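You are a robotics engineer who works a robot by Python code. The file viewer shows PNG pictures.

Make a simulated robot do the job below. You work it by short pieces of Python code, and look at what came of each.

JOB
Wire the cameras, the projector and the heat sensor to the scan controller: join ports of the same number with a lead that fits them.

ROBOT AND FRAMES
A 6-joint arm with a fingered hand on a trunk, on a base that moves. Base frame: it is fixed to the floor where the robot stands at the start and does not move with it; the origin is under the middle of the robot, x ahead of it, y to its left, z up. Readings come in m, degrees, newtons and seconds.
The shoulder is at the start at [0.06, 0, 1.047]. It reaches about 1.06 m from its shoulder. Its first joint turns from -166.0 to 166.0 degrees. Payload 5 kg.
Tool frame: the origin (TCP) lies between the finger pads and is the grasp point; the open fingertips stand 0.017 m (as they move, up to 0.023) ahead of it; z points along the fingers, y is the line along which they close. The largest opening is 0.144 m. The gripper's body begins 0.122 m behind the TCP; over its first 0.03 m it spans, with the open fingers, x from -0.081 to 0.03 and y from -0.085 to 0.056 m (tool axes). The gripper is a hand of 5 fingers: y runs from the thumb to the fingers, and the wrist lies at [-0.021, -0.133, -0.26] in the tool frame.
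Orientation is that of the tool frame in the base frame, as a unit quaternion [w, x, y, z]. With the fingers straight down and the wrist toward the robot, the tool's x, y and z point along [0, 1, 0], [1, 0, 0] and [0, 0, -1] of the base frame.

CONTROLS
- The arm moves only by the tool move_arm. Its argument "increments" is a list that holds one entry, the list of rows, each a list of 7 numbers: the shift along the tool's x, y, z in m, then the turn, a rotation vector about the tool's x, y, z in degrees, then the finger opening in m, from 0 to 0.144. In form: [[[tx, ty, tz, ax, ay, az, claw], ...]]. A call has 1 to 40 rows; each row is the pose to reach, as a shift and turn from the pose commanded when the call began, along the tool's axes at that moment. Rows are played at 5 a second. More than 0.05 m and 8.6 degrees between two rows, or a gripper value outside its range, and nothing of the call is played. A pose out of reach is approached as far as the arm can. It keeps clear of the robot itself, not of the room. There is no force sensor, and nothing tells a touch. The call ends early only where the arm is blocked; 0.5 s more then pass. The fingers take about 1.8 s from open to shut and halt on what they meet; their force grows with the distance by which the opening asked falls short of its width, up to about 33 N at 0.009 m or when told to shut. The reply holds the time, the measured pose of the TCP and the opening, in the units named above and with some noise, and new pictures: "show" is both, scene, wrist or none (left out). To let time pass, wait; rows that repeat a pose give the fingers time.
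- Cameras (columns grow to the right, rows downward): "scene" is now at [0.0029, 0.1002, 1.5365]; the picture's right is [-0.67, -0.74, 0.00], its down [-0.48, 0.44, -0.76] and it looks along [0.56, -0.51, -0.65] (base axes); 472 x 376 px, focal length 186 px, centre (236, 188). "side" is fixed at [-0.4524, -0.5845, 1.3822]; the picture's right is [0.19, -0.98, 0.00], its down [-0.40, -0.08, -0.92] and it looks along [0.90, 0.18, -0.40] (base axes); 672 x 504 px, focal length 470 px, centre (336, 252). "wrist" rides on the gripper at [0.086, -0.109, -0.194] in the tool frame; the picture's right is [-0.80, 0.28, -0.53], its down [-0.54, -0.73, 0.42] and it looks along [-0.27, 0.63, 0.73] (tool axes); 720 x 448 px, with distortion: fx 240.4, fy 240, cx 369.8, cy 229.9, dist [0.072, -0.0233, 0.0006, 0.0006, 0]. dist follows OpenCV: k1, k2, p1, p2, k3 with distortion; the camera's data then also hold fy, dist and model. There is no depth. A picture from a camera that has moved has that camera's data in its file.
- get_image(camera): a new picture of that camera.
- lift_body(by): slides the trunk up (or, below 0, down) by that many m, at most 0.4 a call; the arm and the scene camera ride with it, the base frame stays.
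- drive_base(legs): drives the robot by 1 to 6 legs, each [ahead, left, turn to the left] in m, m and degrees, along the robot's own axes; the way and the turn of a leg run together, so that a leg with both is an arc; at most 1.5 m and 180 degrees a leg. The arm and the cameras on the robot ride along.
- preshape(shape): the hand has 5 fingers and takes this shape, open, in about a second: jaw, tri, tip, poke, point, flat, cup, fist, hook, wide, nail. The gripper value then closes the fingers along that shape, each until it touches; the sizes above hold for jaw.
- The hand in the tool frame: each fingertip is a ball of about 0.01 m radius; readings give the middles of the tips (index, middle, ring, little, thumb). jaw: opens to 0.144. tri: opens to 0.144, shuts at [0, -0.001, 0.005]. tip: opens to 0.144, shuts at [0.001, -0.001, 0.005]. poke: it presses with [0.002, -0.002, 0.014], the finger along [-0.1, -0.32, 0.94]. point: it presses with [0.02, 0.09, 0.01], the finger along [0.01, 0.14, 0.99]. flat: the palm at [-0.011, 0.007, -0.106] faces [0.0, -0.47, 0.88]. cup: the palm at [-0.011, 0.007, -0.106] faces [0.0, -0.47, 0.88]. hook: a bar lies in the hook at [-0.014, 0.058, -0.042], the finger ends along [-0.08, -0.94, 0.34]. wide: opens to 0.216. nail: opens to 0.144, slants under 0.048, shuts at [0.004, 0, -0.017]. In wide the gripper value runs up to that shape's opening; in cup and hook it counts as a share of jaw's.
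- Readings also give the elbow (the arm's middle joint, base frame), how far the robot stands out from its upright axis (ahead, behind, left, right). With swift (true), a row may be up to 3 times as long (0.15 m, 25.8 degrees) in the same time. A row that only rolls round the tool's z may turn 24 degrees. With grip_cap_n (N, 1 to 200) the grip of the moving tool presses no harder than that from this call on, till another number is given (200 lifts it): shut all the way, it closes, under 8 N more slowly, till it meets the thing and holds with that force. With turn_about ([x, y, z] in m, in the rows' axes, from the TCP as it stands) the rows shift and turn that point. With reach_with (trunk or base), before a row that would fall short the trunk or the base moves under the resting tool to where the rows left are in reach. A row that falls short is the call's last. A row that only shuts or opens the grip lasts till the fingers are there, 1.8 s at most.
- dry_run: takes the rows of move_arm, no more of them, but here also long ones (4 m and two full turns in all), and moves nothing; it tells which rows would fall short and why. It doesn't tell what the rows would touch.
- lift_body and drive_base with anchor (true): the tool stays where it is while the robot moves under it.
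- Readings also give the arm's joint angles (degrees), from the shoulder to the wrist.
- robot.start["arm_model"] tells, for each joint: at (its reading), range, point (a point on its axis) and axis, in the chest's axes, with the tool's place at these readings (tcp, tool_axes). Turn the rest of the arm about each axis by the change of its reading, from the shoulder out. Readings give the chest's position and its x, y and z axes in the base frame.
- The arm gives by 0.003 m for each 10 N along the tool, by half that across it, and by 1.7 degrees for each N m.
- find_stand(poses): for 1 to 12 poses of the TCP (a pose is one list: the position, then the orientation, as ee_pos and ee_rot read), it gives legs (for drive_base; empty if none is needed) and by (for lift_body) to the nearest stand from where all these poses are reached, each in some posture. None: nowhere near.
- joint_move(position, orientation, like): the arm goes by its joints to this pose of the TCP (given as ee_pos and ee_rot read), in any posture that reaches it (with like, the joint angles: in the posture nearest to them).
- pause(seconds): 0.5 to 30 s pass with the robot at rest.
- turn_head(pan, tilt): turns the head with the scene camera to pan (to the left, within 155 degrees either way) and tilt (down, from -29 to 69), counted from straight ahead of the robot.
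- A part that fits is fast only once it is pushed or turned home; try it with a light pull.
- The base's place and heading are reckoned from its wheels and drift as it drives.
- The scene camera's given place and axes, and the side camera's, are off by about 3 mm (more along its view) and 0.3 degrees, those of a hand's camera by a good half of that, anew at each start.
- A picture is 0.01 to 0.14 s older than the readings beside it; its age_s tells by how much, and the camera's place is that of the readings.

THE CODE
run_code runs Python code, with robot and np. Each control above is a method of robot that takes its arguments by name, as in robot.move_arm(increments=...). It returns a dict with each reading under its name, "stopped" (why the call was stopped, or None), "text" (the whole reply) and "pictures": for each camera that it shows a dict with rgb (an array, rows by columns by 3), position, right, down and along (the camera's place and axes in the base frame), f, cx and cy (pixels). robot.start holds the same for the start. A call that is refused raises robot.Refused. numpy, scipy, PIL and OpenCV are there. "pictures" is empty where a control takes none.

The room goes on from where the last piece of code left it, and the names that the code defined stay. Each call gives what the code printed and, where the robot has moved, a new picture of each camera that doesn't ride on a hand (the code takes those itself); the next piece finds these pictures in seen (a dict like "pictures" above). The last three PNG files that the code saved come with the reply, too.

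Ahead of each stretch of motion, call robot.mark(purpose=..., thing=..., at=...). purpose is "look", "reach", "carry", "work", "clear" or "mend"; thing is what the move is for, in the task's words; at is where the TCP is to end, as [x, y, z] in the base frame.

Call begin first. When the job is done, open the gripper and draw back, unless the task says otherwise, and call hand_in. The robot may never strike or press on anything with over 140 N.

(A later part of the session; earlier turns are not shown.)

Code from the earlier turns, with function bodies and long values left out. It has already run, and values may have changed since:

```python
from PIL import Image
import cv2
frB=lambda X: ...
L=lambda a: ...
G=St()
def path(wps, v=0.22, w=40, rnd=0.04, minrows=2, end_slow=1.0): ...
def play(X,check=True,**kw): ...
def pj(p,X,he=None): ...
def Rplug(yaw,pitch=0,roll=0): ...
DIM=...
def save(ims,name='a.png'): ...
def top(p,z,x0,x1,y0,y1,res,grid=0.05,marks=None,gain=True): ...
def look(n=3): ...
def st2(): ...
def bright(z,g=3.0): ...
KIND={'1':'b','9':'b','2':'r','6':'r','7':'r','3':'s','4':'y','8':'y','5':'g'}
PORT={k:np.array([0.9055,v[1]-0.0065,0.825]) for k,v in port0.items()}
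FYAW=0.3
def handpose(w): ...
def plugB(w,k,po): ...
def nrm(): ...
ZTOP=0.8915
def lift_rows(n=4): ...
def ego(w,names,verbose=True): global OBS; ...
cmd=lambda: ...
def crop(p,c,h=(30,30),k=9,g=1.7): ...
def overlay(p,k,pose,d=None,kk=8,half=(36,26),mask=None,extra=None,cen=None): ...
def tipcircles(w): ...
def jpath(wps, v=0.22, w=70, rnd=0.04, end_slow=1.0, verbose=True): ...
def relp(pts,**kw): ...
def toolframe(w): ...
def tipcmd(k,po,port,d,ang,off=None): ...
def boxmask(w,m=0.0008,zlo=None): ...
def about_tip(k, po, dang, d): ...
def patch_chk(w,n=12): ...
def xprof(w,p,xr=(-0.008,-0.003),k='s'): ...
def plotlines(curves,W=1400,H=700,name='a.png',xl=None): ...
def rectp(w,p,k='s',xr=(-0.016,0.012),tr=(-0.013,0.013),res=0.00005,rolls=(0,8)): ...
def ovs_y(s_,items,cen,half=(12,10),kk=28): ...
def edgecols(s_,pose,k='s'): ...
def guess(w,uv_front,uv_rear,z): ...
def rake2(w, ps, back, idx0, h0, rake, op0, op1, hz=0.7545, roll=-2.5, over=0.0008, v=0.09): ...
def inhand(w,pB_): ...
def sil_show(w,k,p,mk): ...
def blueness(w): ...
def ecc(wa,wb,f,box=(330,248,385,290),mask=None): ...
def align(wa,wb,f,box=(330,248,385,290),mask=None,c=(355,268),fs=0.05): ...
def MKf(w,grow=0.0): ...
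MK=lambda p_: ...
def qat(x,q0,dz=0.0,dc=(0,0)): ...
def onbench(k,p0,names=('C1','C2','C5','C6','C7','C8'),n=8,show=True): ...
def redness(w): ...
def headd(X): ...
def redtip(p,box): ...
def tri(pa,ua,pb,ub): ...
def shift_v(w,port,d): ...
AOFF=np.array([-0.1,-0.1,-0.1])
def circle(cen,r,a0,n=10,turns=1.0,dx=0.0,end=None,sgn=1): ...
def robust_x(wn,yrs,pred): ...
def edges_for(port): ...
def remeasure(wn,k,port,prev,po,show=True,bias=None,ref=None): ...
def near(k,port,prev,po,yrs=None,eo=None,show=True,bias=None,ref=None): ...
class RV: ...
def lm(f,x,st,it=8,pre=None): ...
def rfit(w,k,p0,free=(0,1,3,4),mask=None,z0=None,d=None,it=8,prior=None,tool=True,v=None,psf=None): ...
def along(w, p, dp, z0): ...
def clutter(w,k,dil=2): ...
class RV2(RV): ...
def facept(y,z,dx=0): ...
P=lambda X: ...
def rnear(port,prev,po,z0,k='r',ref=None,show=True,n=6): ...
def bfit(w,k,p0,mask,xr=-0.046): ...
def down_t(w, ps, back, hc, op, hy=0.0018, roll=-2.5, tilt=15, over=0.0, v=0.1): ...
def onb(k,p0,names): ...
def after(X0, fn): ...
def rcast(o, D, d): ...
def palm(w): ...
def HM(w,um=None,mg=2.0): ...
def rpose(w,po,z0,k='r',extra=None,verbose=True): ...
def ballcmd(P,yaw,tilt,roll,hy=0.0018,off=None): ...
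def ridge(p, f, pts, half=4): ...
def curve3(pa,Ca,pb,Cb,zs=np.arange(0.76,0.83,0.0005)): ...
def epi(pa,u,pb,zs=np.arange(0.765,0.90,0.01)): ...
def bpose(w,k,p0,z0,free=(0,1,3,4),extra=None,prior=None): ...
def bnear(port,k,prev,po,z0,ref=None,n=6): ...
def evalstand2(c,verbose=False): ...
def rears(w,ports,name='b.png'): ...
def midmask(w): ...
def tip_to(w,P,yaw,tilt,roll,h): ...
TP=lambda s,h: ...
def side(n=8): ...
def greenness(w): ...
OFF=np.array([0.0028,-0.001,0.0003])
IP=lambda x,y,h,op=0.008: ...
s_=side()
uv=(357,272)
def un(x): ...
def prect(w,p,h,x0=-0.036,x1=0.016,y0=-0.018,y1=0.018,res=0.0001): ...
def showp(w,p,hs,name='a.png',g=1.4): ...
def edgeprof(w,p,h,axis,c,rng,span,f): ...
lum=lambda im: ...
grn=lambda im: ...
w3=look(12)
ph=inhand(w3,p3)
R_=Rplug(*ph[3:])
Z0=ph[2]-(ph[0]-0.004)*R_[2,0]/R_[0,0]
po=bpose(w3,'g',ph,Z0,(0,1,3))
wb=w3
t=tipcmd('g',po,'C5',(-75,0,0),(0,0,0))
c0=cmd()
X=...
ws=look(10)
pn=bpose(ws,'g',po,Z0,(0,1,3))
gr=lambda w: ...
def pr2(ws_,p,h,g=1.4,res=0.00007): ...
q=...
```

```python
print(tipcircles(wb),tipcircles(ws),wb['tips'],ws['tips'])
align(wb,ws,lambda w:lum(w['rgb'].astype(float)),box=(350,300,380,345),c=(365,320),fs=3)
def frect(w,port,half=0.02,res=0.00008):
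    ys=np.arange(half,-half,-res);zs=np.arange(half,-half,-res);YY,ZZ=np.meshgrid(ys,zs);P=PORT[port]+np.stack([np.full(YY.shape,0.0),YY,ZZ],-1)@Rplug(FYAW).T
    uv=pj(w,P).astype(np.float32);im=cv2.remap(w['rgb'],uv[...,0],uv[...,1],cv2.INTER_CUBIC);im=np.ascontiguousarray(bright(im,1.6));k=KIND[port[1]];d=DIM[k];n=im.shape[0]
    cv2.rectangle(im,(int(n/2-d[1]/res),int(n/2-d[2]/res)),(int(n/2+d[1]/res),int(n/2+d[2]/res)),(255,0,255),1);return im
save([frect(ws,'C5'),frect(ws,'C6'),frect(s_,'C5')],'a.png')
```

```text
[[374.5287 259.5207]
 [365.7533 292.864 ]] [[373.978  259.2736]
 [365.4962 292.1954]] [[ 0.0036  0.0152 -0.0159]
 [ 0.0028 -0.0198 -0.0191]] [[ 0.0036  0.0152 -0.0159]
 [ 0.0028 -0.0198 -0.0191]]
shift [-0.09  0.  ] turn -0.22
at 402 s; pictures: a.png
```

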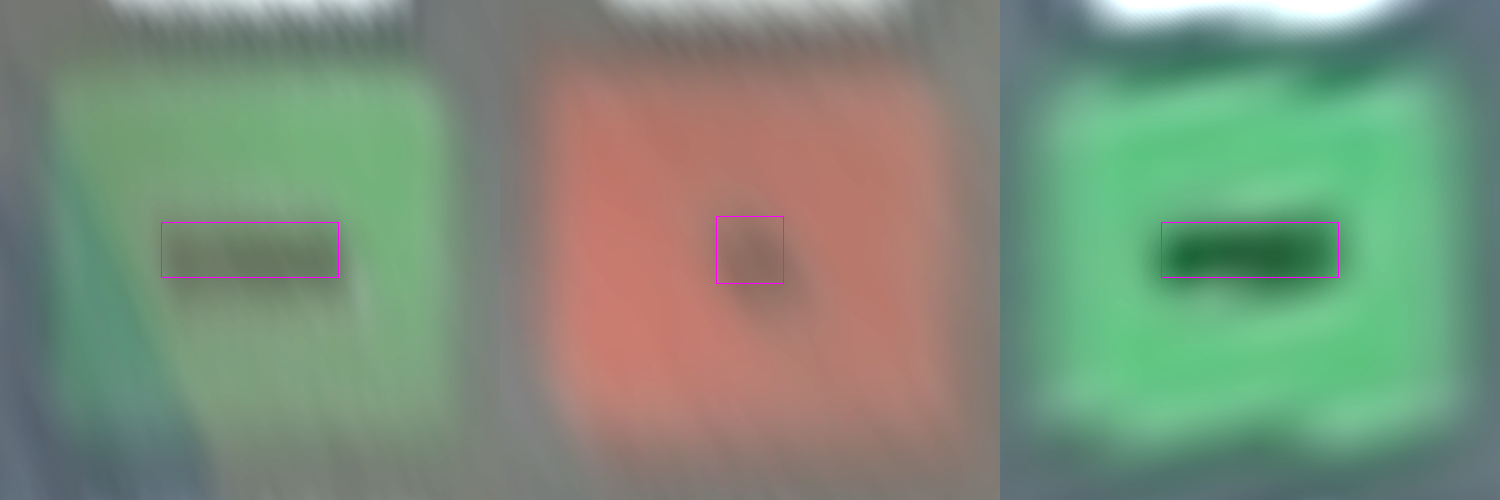

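```python
Z0-=0.0003
po=bpose(ws,'g',pn,Z0,(0,1,3));po[5]=-4.8
OFF=handpose(ws)[0]-G.cp;print(OFF)
t=tipcmd('g',po,'C5',(-4.5,0,0),(0,0,0));print(t)
X=path([[*t,0]],v=0.07,end_slow=1.6)
robot.mark(purpose='carry',thing='green video lead to scan controller port 5',at=L(frB(t[:3])))
play(X)
wn,pf=bnear('C5','g',ws,po,Z0)
```

```text
[20.66  2.7   5.01] [  1.5 -13.1  -4.2] tip [29.48  2.94  2.96] sg [0.1] (2.94, 3.88)
[ 0.0019 -0.0014 -0.0008]
[ 0.8744 -0.3095  0.8116 -1.2106 12.8587  5.0418]
[21.16  2.13  4.9 ] [ -1.4 -13.1  -4.8] tip [29.98  1.91  2.84] sg [0.1] (5.09, 5.22)
dev [1.7 0.3 0.6] tips [  3.6  15.2 -15.9   3.6 -19.6 -18.2] hand-cmd [ 1.48 -1.07 -0.55] edge [-0.58 -0.35 -0.25] cam x 7.6 track [ 0.  -0.6 -0.9]
plug change [ 0.5  -0.57 -2.93] >> tip [-4.48 -0.48  0.19] [-2.1 -0.2  0.4] if unmoved [-4.98  0.55  0.28]
at 405 s; pictures: scene, side, a.png
```

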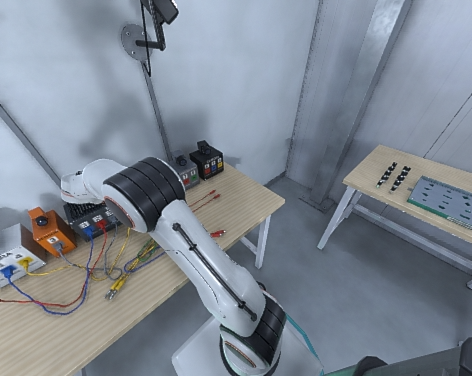

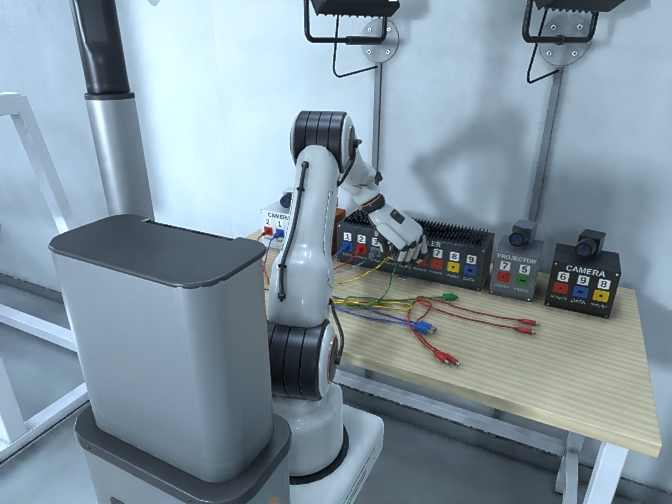

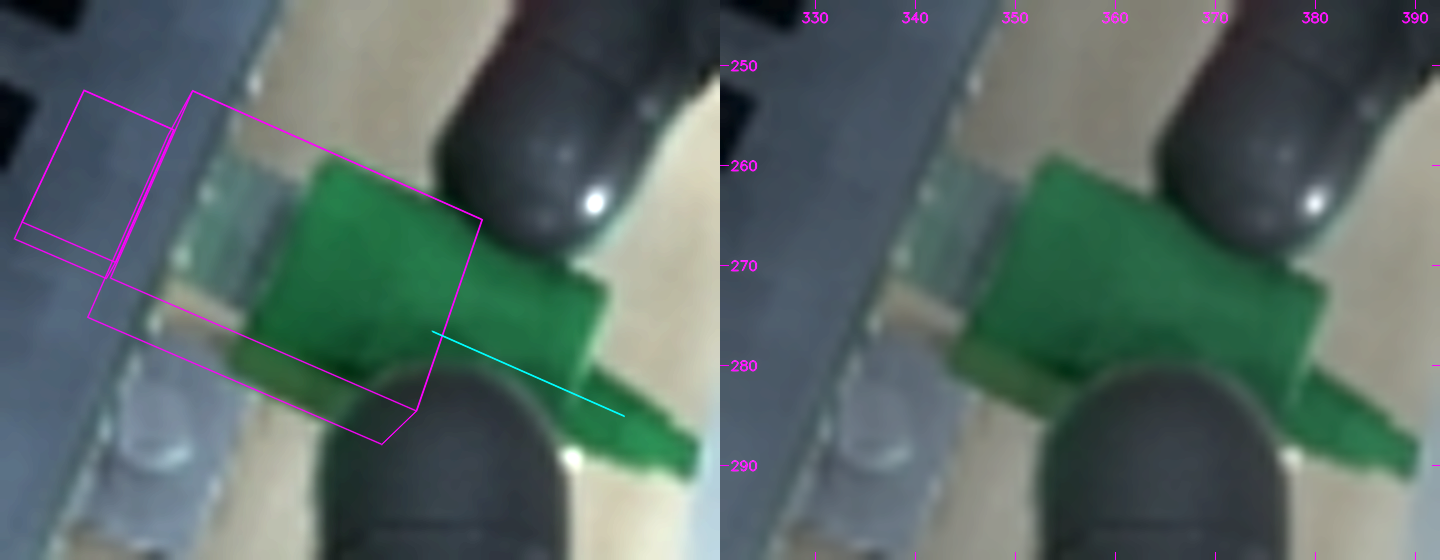

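```python
Image.fromarray(crop(wn,(365,320),(110,90),6,1.6)).save('a.png')
save(pr2([ws,wn],po,0.0055),'b.png')
for fr in ((0,1,3,4),(0,1,3,5),(0,1,3,4,5)): bpose(wn,'g',pf,Z0,fr,extra=boxmask(wn,0.001))
s_=side();save([crop(s_,(400,265),(50,45),10,1.2)],'c.png')
```

```text
[20.93  1.77  4.21] [ -2.8 -15.4  -4.8] tip [29.66  1.35  1.8 ] sg [0.2 0.4] (4.96, 5.11)
[21.16  2.13  4.89] [ -1.5 -13.1  -5.8] tip [29.98  1.9   2.84] sg [0.1 0.6] (4.96, 5.15)
[20.96  1.77  4.25] [ -2.7 -15.3  -6.7] tip [29.69  1.35  1.86] sg [0.2 0.4 0.7] (4.93, 5.18)
at 405 s; pictures: a.png, b.png, c.png
```

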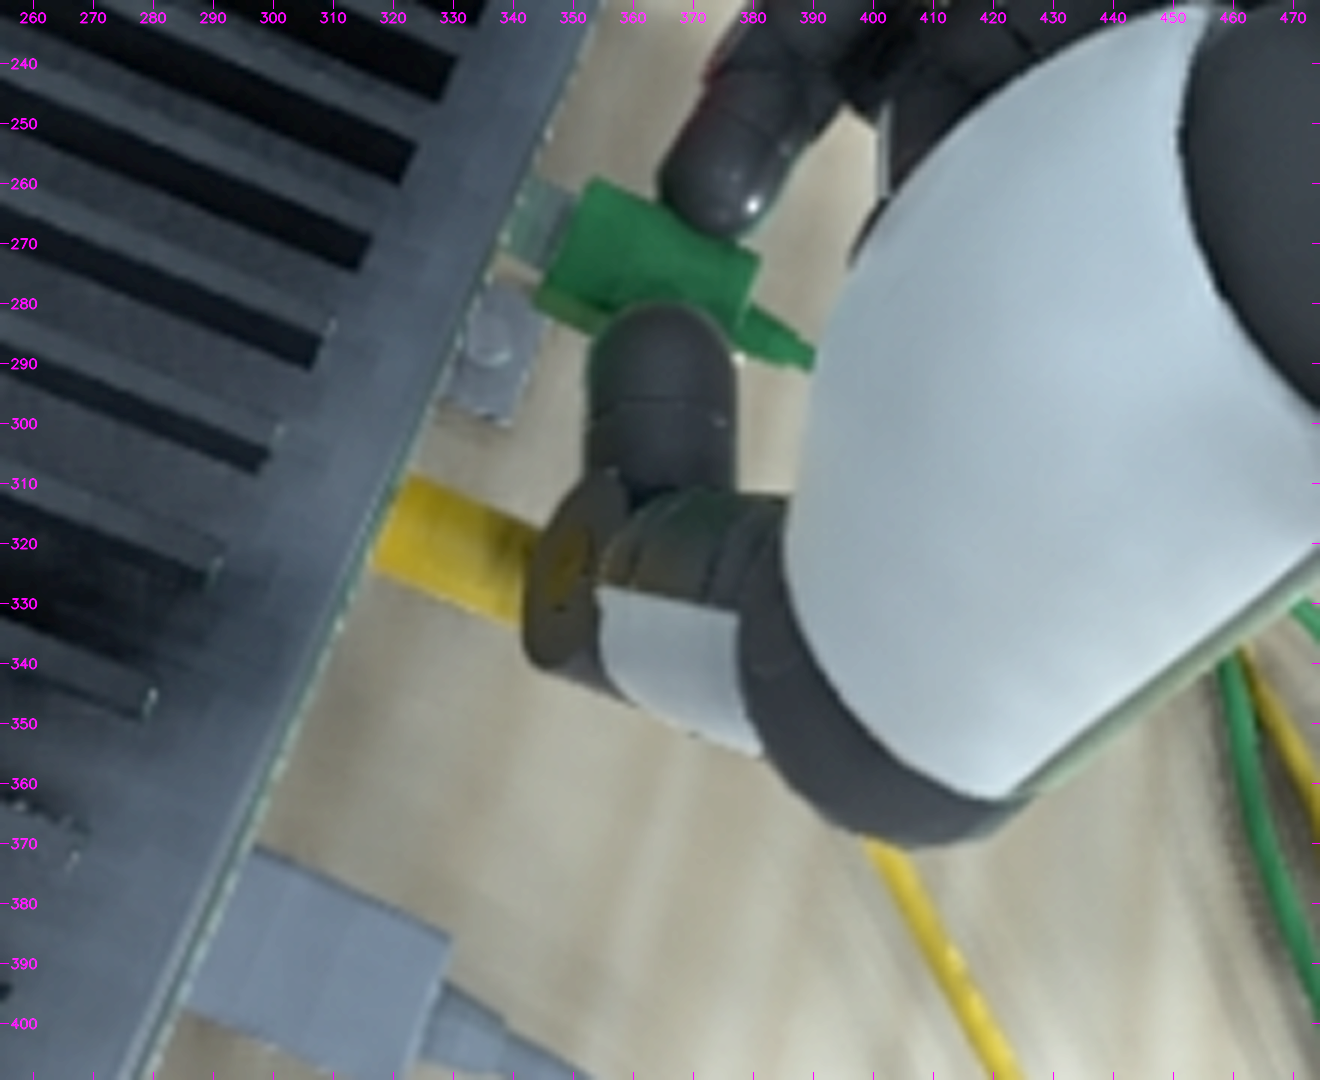

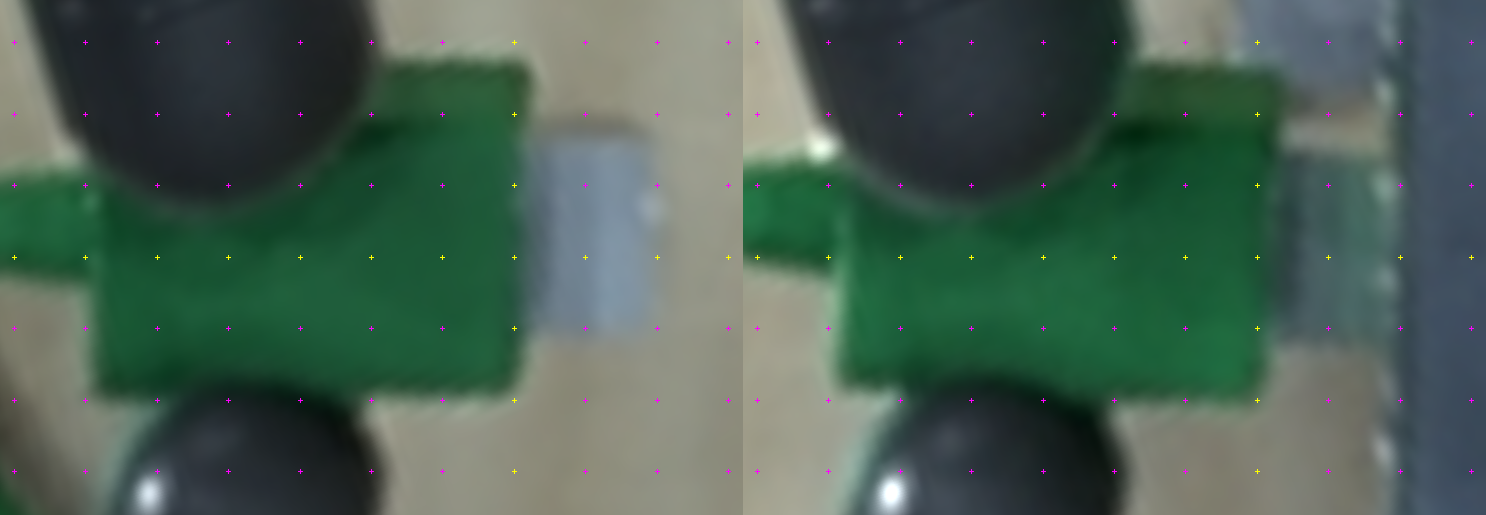

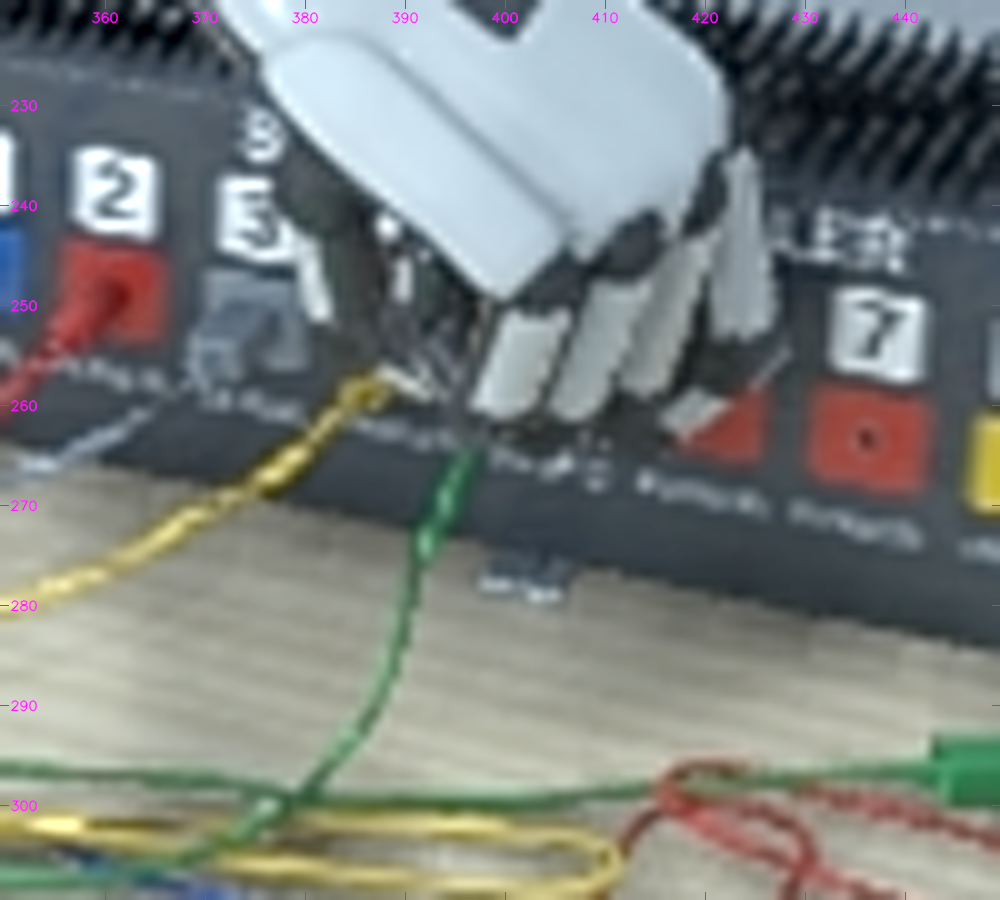

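```python
save([top(w_,ZTOP,0.89,0.95,-0.36,-0.24,0.00017,grid=0.01) for w_ in (ws,wn)],'a.png')
save([top(w_,0.9065,0.90,0.98,-0.36,-0.24,0.00017,grid=0.01) for w_ in (ws,wn)],'b.png')
```

```text
at 405 s; pictures: a.png, b.png
```

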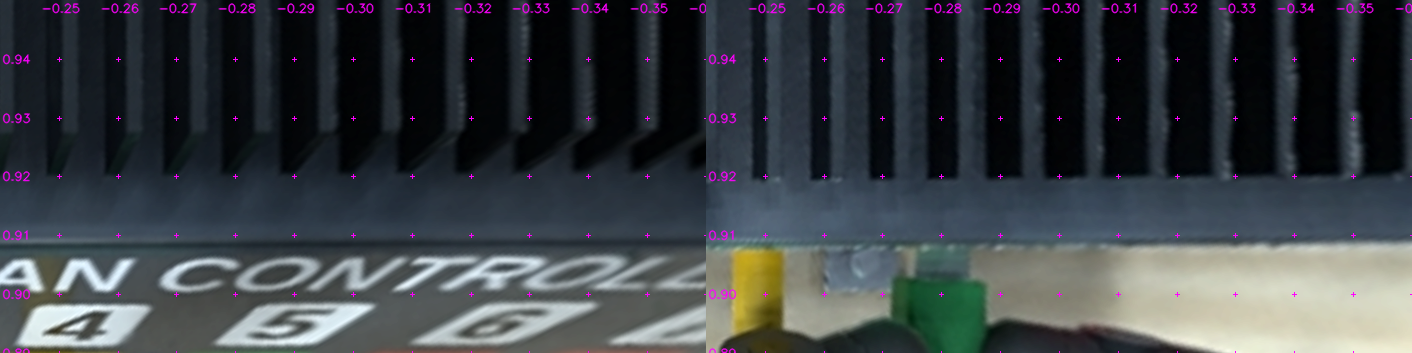

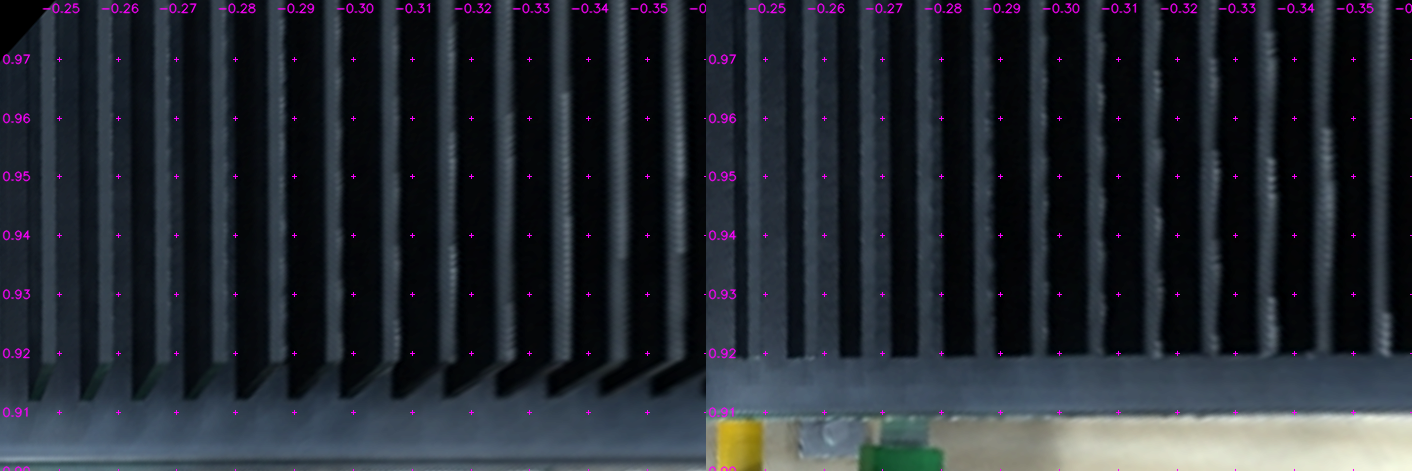

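```python
po=np.array([0.02105,0.00192,0.0,-2.1,-14.4,-5.7]);R_=Rplug(*po[3:]);po[2]=Z0+(po[0]-0.004)*R_[2,0]/R_[0,0]
po=bpose(wn,'g',po,Z0,(0,1,3),extra=boxmask(wn,0.001));tt,aa=plugB(wn,'g',po);e=(tt-PORT['C5'])*1000;print(e,aa)
t=about_tip('g',po,np.array([FYAW-aa[0],-aa[1],-aa[2]]),(2.0,-e[1],-e[2]));print(t-cmd())
c0=cmd();play([[*(c0+(t-c0)*a),0] for a in (0.35,0.8,1.0)])
wn,pf=bnear('C5','g',wn,po,Z0)
```

```text
[21.04  1.92  4.51] [ -2.2 -14.4  -5.7] tip [29.81  1.58  2.25] sg [0.1] (4.96, 5.16)
[-4.5114 -0.7547 -0.4479] [-2.7937 -1.5466 -0.3323]
[ 0.0023 -0.0007 -0.0003  3.1662  1.5466  0.3323]
[21.04  1.9   4.51] [ -2.3 -14.4  -5.7] tip [29.81  1.55  2.25] sg [0.2] (5.37, 5.72)
dev [ 1.4 -0.7 -0.2] tips [  3.6  15.2 -15.9   3.6 -19.6 -18.2] hand-cmd [ 1.3  -1.04 -1.12] edge [-1.11 -0.94 -0.81] cam x 1.0 track [-0.   1.   0.3]
plug change [-0.   -0.02 -0.1 ] >> tip [-2.64 -0.05 -0.79] [ 0.  -0.5  0.1] if unmoved [-2.64 -0.01 -0.79]
at 406 s; pictures: scene, side, a.png
```

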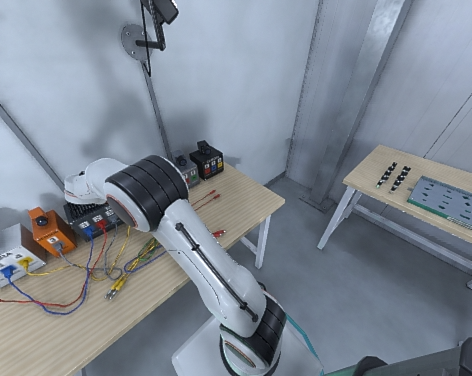

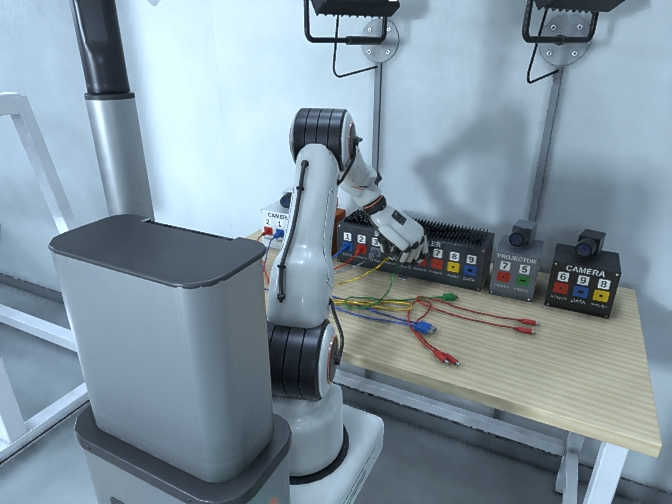

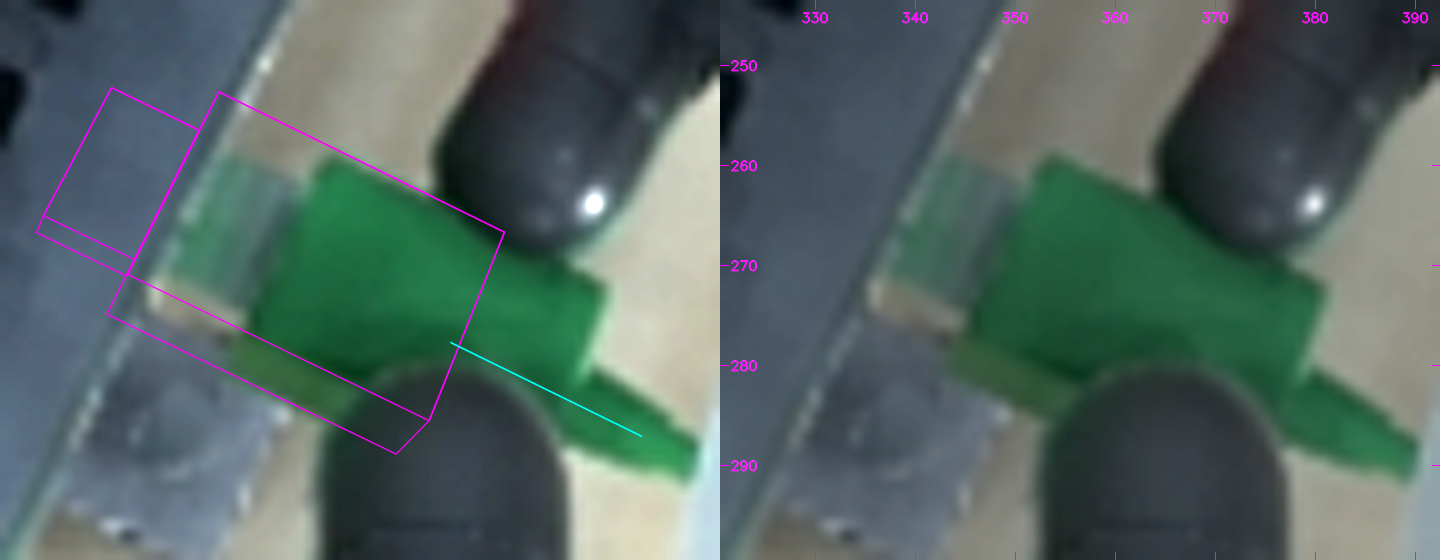

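```python
robot.mark(purpose='work',thing='green video plug into scan controller port 5',at=L(frB(G.cp+0.012*nrm())))
relp([(0.3,0,0.7),(1.2,0,0.7),(2.6,0,0.65),(4.0,0,0.65)],grip_cap_n=17)
wn,pf=bnear('C5','g',wn,po,Z0)
```

```text
[20.47  3.    4.66] [ -0.6 -14.4  -5.7] tip [29.24  2.91  2.4 ] sg [0.2] (5.22, 6.66)
dev [-0.2 -0.5  0.1] tips [  3.6  15.2 -15.9   2.7 -19.9 -18.5] hand-cmd [-0.25 -1.38 -1.48] edge [-1.02 -0.83 -0.69] cam x 3.3 track [ 0.  -0.6 -0.7]
plug change [-0.58  1.08  1.65] >> tip [-0.82  0.99 -0.38] [ 1.8 -0.3 -0.3] if unmoved [-0.18 -0.31 -0.51]
at 407 s; pictures: scene, side, a.png
```

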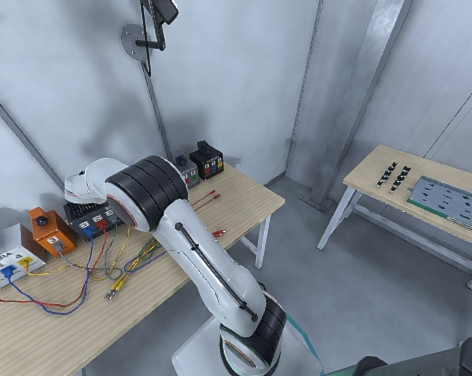

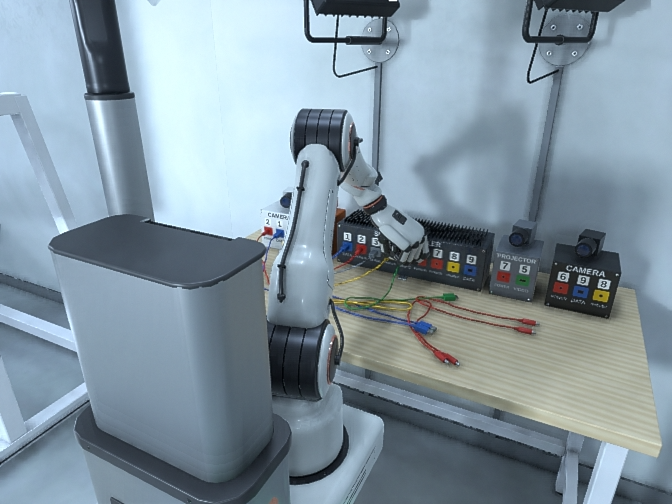

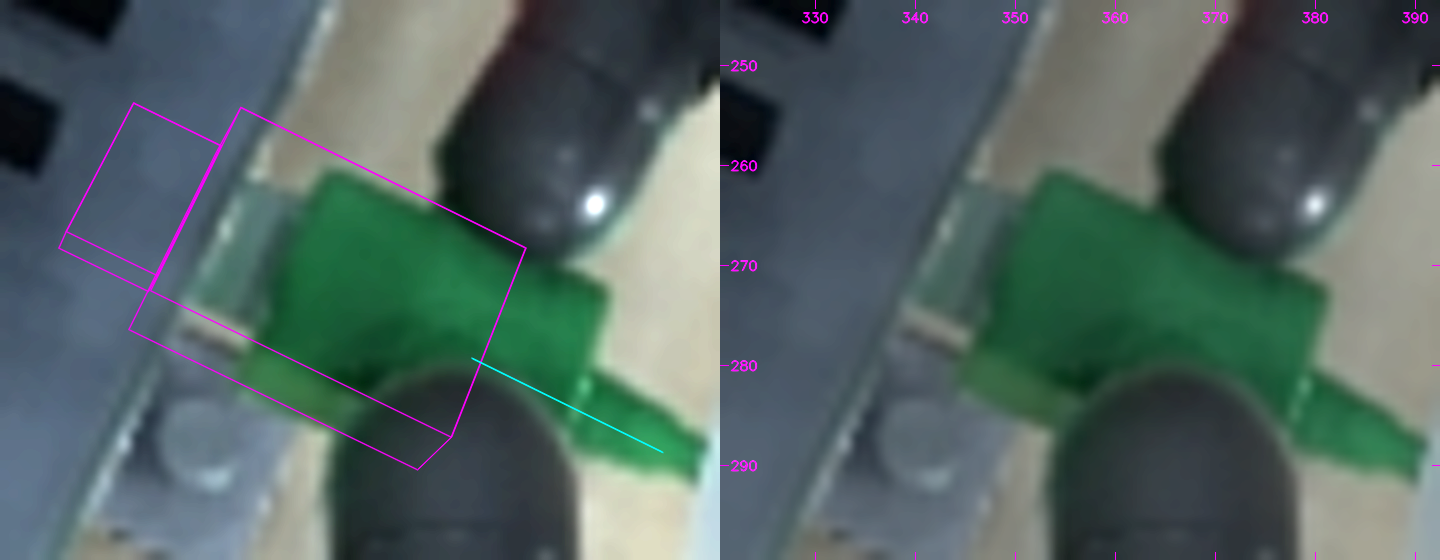

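```python
for fr in ((0,1,3,4),(0,1,3,4,5)): bpose(wn,'g',pf,Z0,fr,extra=boxmask(wn,0.001))
save(pr2([ws,wn],po,0.0055),'b.png')
print(tipcircles(ws),tipcircles(wn))
Image.fromarray(crop(wn,(360,305),(60,55),10,1.6)).save('a.png')
```

```text
[20.14  2.53  3.73] [ -2.2 -17.7  -5.7] tip [28.77  2.2   0.98] sg [0.4 0.6] (5.3, 6.64)
[20.15  2.58  3.79] [ -2.1 -17.5  -4.7] tip [28.79  2.27  1.07] sg [0.4 0.6 0.6] (5.3, 6.66)
[[373.978  259.2736]
 [365.4962 292.1954]] [[374.0527 259.9844]
 [365.4131 292.6051]]
at 407 s; pictures: b.png, a.png
```

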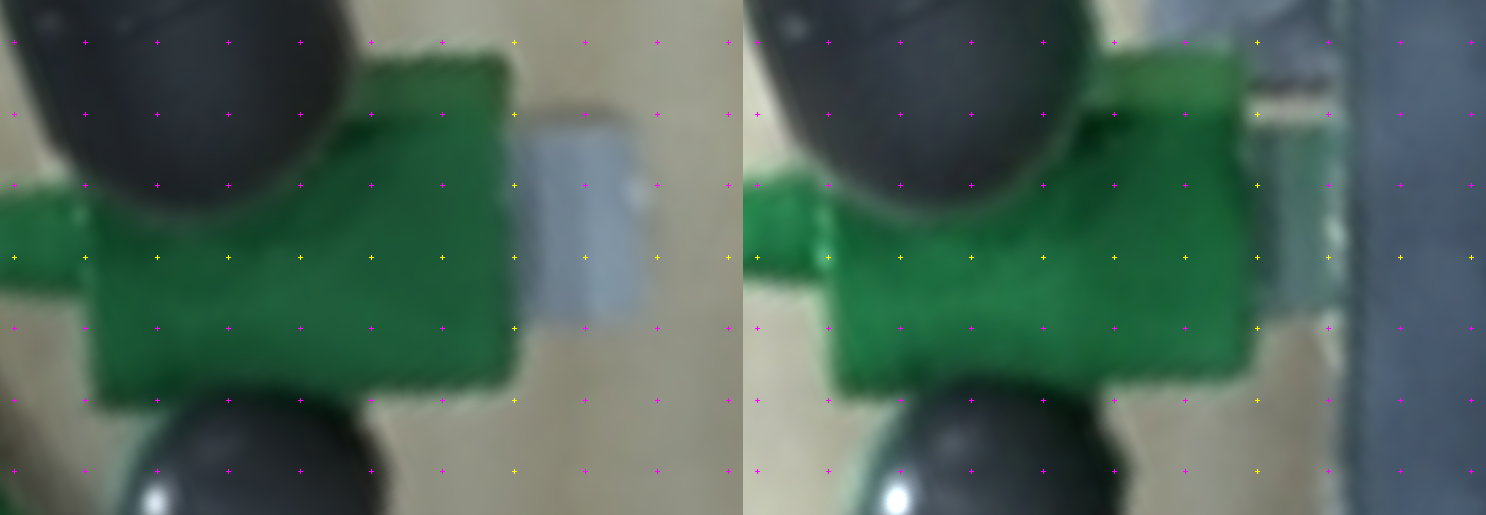

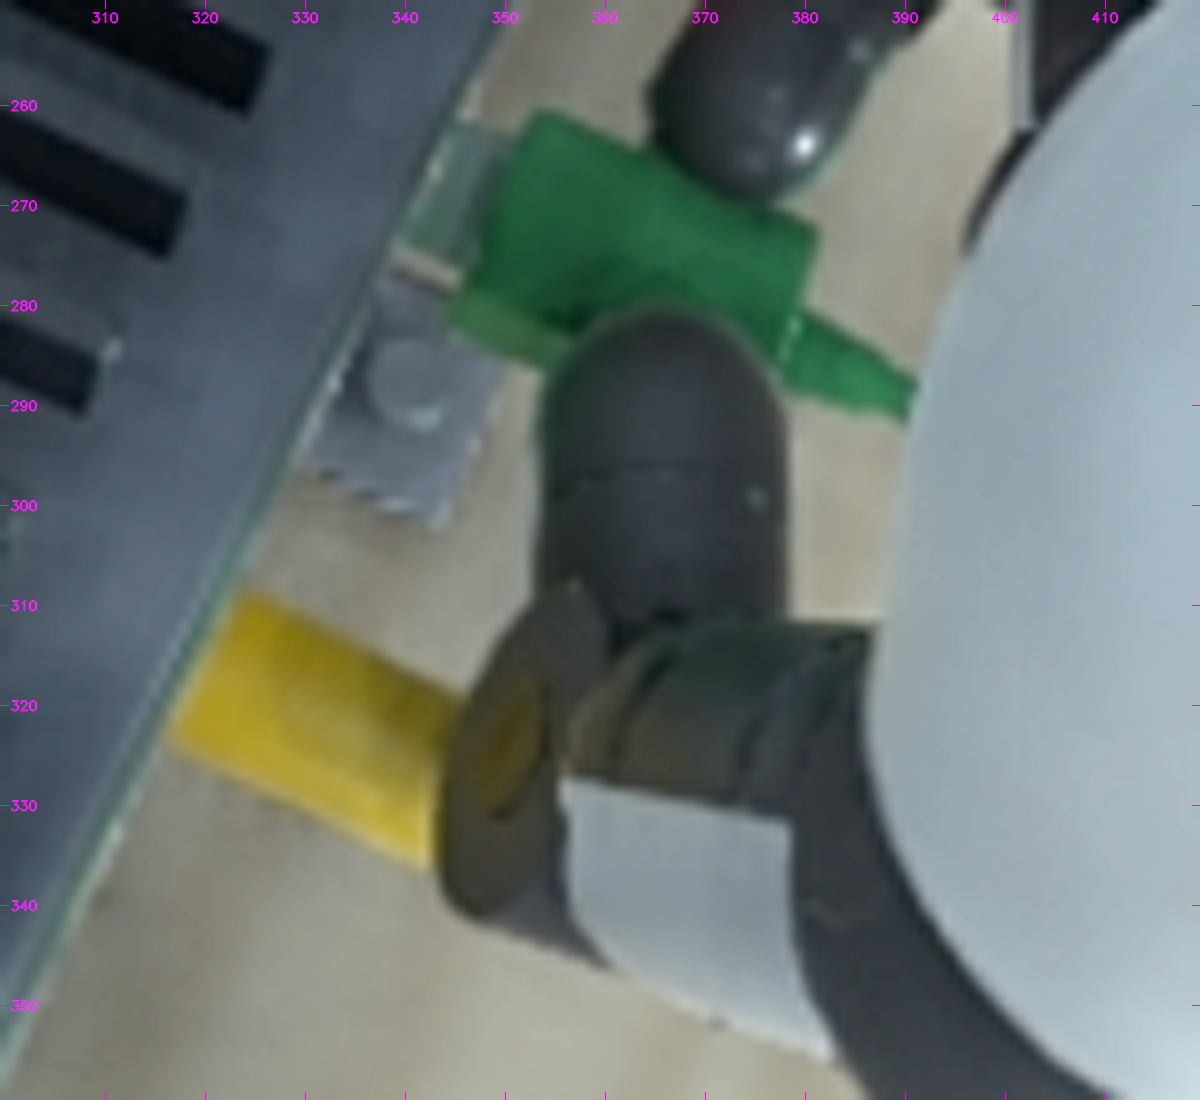

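```python
po=np.array([0.0202,0.0026,0.0,-1.9,-17.2,-5.7]);R_=Rplug(*po[3:]);po[2]=Z0+(po[0]-0.004)*R_[2,0]/R_[0,0]
po=bpose(wn,'g',po,Z0,(0,1,3),extra=boxmask(wn,0.001));tt,aa=plugB(wn,'g',po);e=(tt-PORT['C5'])*1000;print(e,aa)
robot.mark(purpose='mend',thing='green video plug at scan controller port 5',at=L(frB(G.cp+[-0.003,0,0.002])))
c0=cmd();t=about_tip('g',po,np.array([0,2.2,0.5]),(-3.6,-e[1]-0.2,-e[2]+0.2));print(t-c0)
a=c0.copy();a[:3]-=0.0026*nrm()
play([[*a,0],[*(0.4*a+0.6*t),0],[*t,0]])
wn,pf=bnear('C5','g',wn,po,Z0)
for fr in ((0,1,3,4),(0,1,3,4,5)): bpose(wn,'g',pf,Z0,fr,extra=boxmask(wn,0.001))
```

```text
[20.19  2.6   3.87] [ -2.  -17.2  -5.7] tip [28.84  2.3   1.19] sg [0.2] (5.31, 6.7)
[-0.8975  0.4964 -1.7063] [ 0.72   -3.2366  0.0569]
[-0.0033 -0.0005  0.0008  0.      2.2     0.5   ]
[20.32  2.62  3.83] [ -2.  -17.2  -5.7] tip [28.97  2.32  1.15] sg [0.2] (4.98, 6.78)
dev [0.8 0.6 0.9] tips [  3.6  15.2 -15.9   2.7 -19.9 -18.5] hand-cmd [ 0.8  -0.67 -1.37] edge [-0.68 -0.51 -0.43] cam x -7.6 track [ 0.  -0.4 -0.7]
plug change [0.13 0.02 0.01] >> tip [-3.32  0.68  0.35] [ 0.8 -1.   0.4] if unmoved [-3.46  0.65  0.34]
[20.35  2.65  3.9 ] [ -1.9 -16.9  -5.7] tip [29.01  2.36  1.27] sg [0.3 0.5] (4.96, 6.75)
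[20.36  2.67  3.95] [ -1.9 -16.8  -6.2] tip [29.03  2.39  1.33] sg [0.3 0.5 0.9] (4.95, 6.76)
at 407 s; pictures: scene, side, a.png
```

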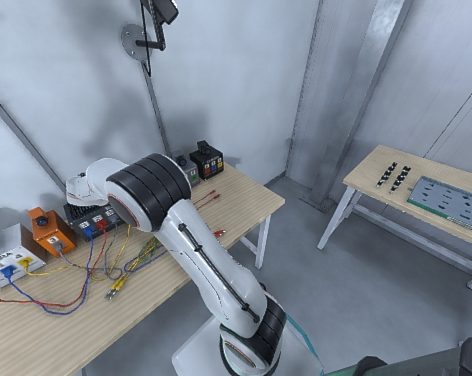

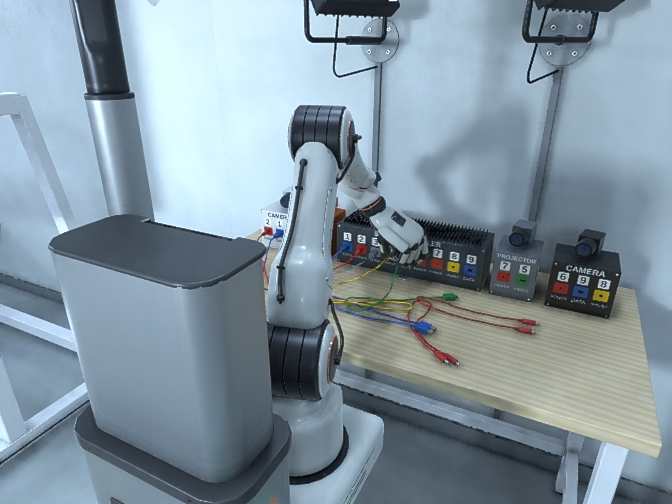

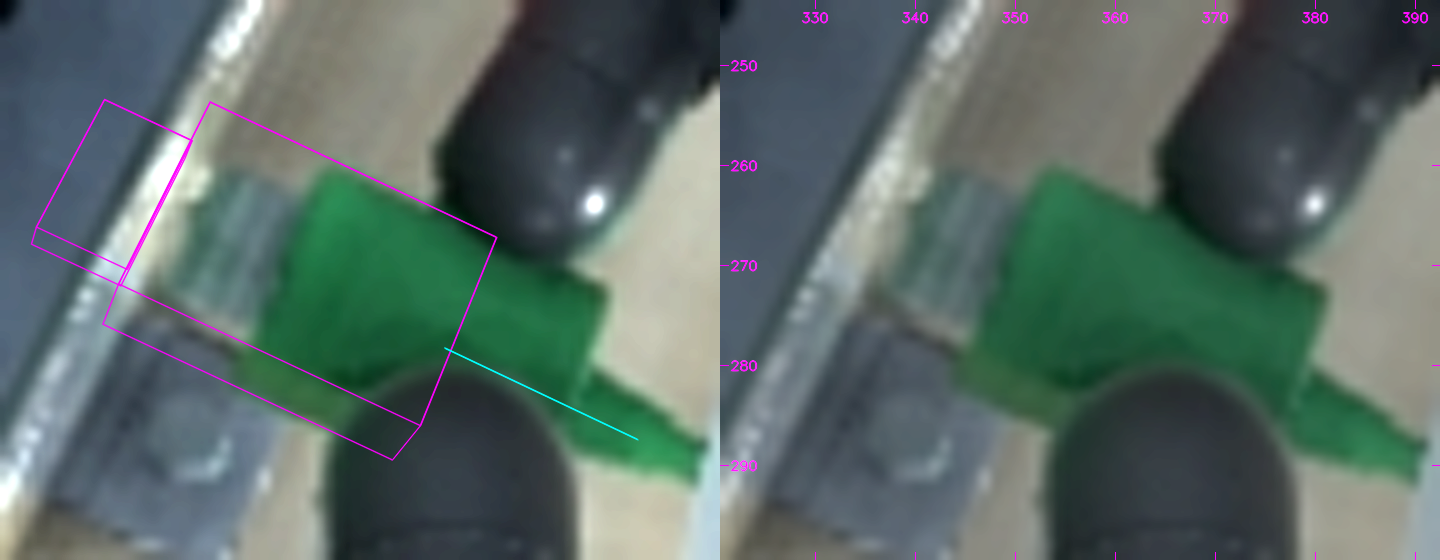

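```python
robot.mark(purpose='work',thing='green video plug into scan controller port 5',at=L(frB(G.cp+0.012*nrm())))
po=pf.copy()
relp([(0.9,-0.5,0),(2.0,-0.5,0),(3.2,-0.5,0),(4.2,-0.5,0)])
wn,pf=bnear('C5','g',wn,po,Z0)
for fr in ((0,1,3,4),): bpose(wn,'g',pf,Z0,fr,extra=boxmask(wn,0.001))
```

```text
[20.32  3.6   3.83] [ -0.9 -17.2  -5.7] tip [28.97  3.47  1.16] sg [0.2] (5.52, 6.36)
dev [ 0.9 -0.9  0. ] tips [  3.6  15.2 -15.9   2.7 -19.9 -18.5] hand-cmd [ 0.85 -1.35 -1.56] edge [-0.84 -0.39 -0.3 ] cam x -2.8 track [-0.   0.9  0.6]
plug change [-0.01  0.98  1.11] >> tip [0.9  0.64 0.21] [ 1.8 -1.   0.1] if unmoved [ 0.95 -0.49  0.1 ]
[20.21  3.51  3.63] [ -1.2 -18.   -5.7] tip [28.83  3.33  0.84] sg [0.4 0.7] (5.88, 6.36)
at 408 s; pictures: scene, side, a.png
```

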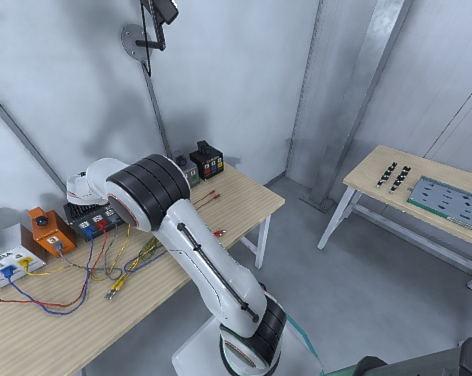

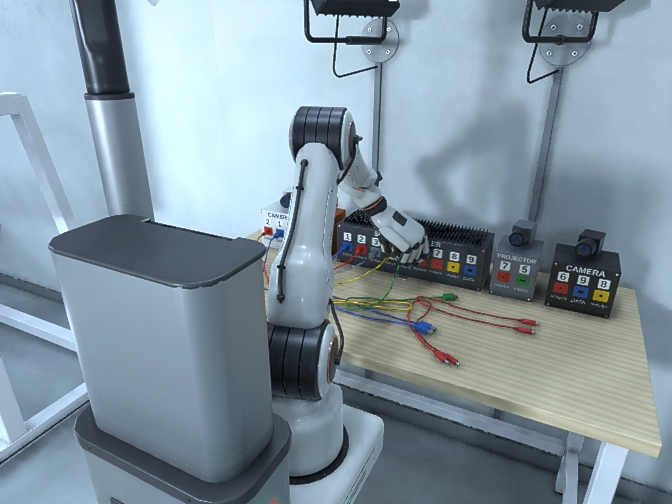

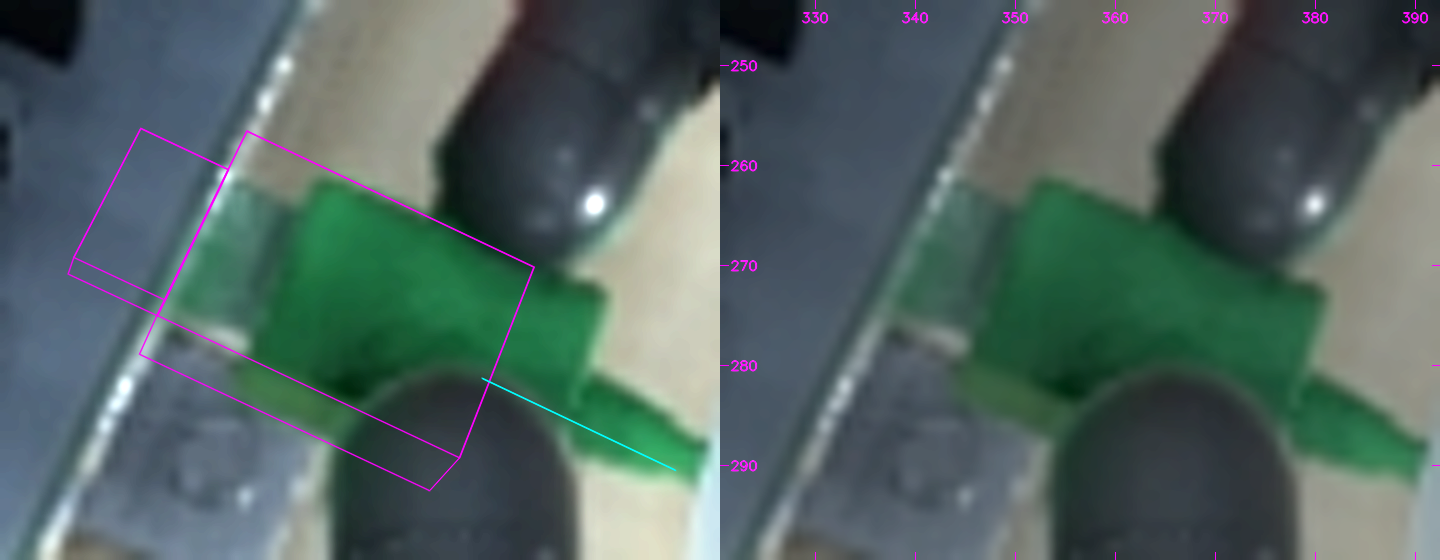

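```python
relp([(1.2,0.2,-0.1),(2.6,0.4,-0.2),(3.8,0.4,-0.2)],grip_cap_n=18)
wn,pf=bnear('C5','g',wn,po,Z0)
for fr in ((0,1,3,4),): bpose(wn,'g',pf,Z0,fr,extra=boxmask(wn,0.001))
```

```text
[19.74  4.17  4.01] [  0.6 -17.2  -5.7] tip [28.4   4.26  1.33] sg [0.2] (5.2, 6.43)
dev [-0.5 -1.  -0.1] tips [  4.1  16.7 -15.5   2.9 -19.  -17.2] hand-cmd [-0.52 -2.14 -1.26] edge [-0.31 -0.11  0.03] cam x -0.8 track [ 0.  -0.9  0.6]
plug change [-0.58  1.55  2.54] >> tip [2.67 0.9  0.51] [ 3.  -0.7  0. ] if unmoved [ 3.36 -1.    0.3 ]
[19.59  4.04  3.62] [  0.  -18.7  -5.7] tip [28.17  4.05  0.72] sg [0.4 0.8] (5.88, 6.46)
at 409 s; pictures: scene, side, a.png
```

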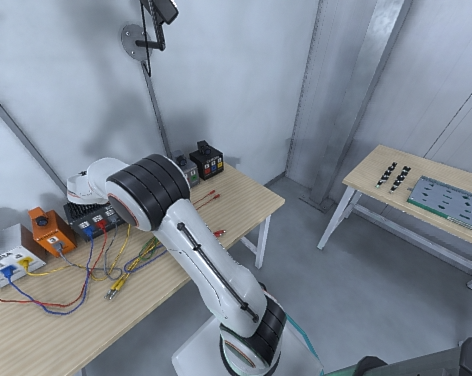

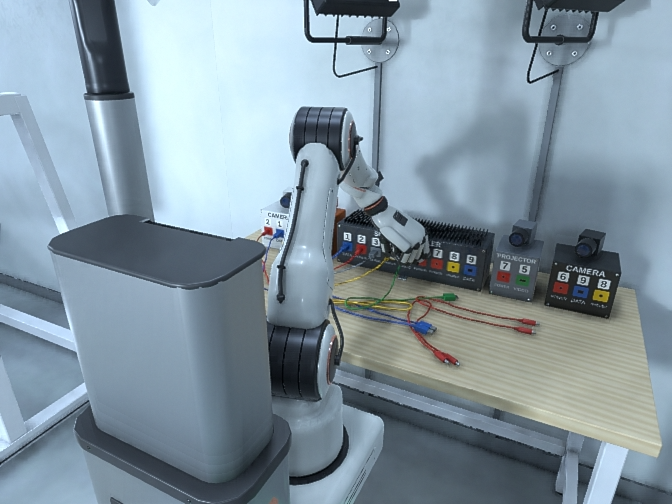

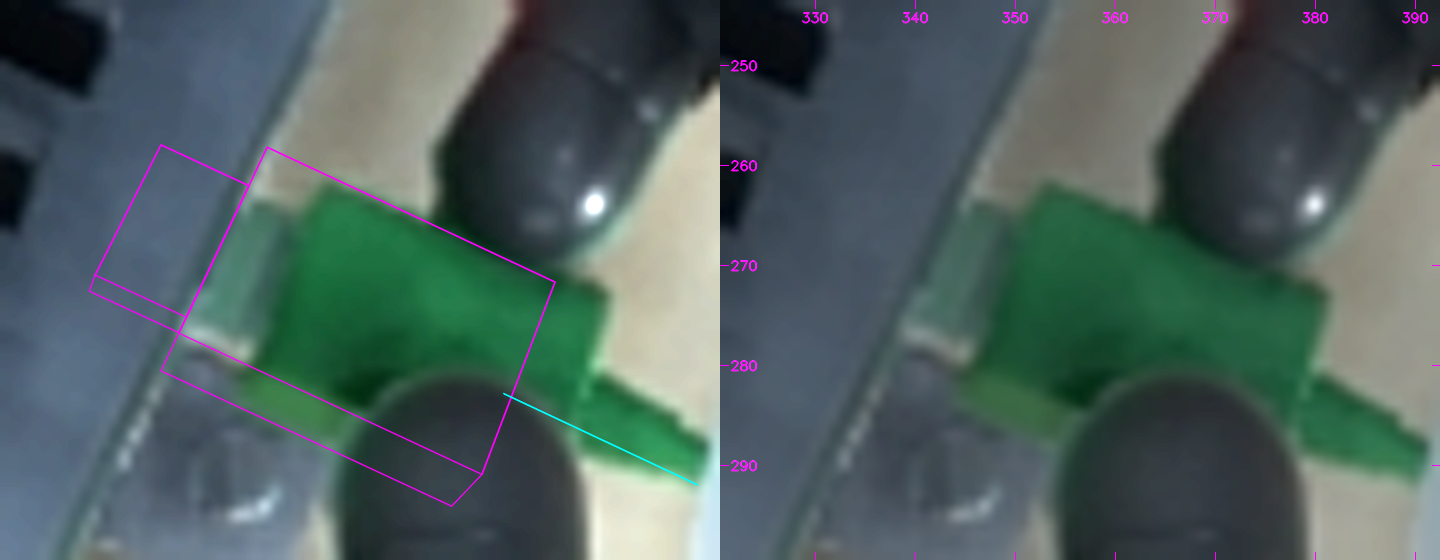

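```python
relp([(0.8,0.8,-0.3,-0.6,0,0),(2.4,1.3,-0.5,-1.2,0,0),(4.2,1.5,-0.5,-1.5,0,0)])
wn,pf=bnear('C5','g',wn,pf,Z0)
for fr in ((0,1,3,4),): bpose(wn,'g',pf,Z0,fr,extra=boxmask(wn,0.001))
```

```text
[18.5   3.66  4.39] [ -2.8 -17.2  -5.7] tip [27.14  3.24  1.71] sg [0.3] (6.34, 8.54)
dev [-2.8 -1.8  0.7] tips [  4.1  16.5 -15.8   1.9 -19.9 -17.4] hand-cmd [-2.9  -1.71 -1.12] edge [-1.34 -1.13 -0.97] cam x 3.7 track [-0.   1.  -0.6]
plug change [-1.24 -0.51 -3.35] >> tip [3.31 1.05 0.03] [-1.8 -1.1  1. ] if unmoved [4.6  2.08 0.13]
[18.7   4.03  4.96] [ -1.4 -14.9  -5.7] tip [27.45  3.81  2.63] sg [0.5 0.9] (6.18, 8.38)
at 410 s; pictures: scene, side, a.png
```

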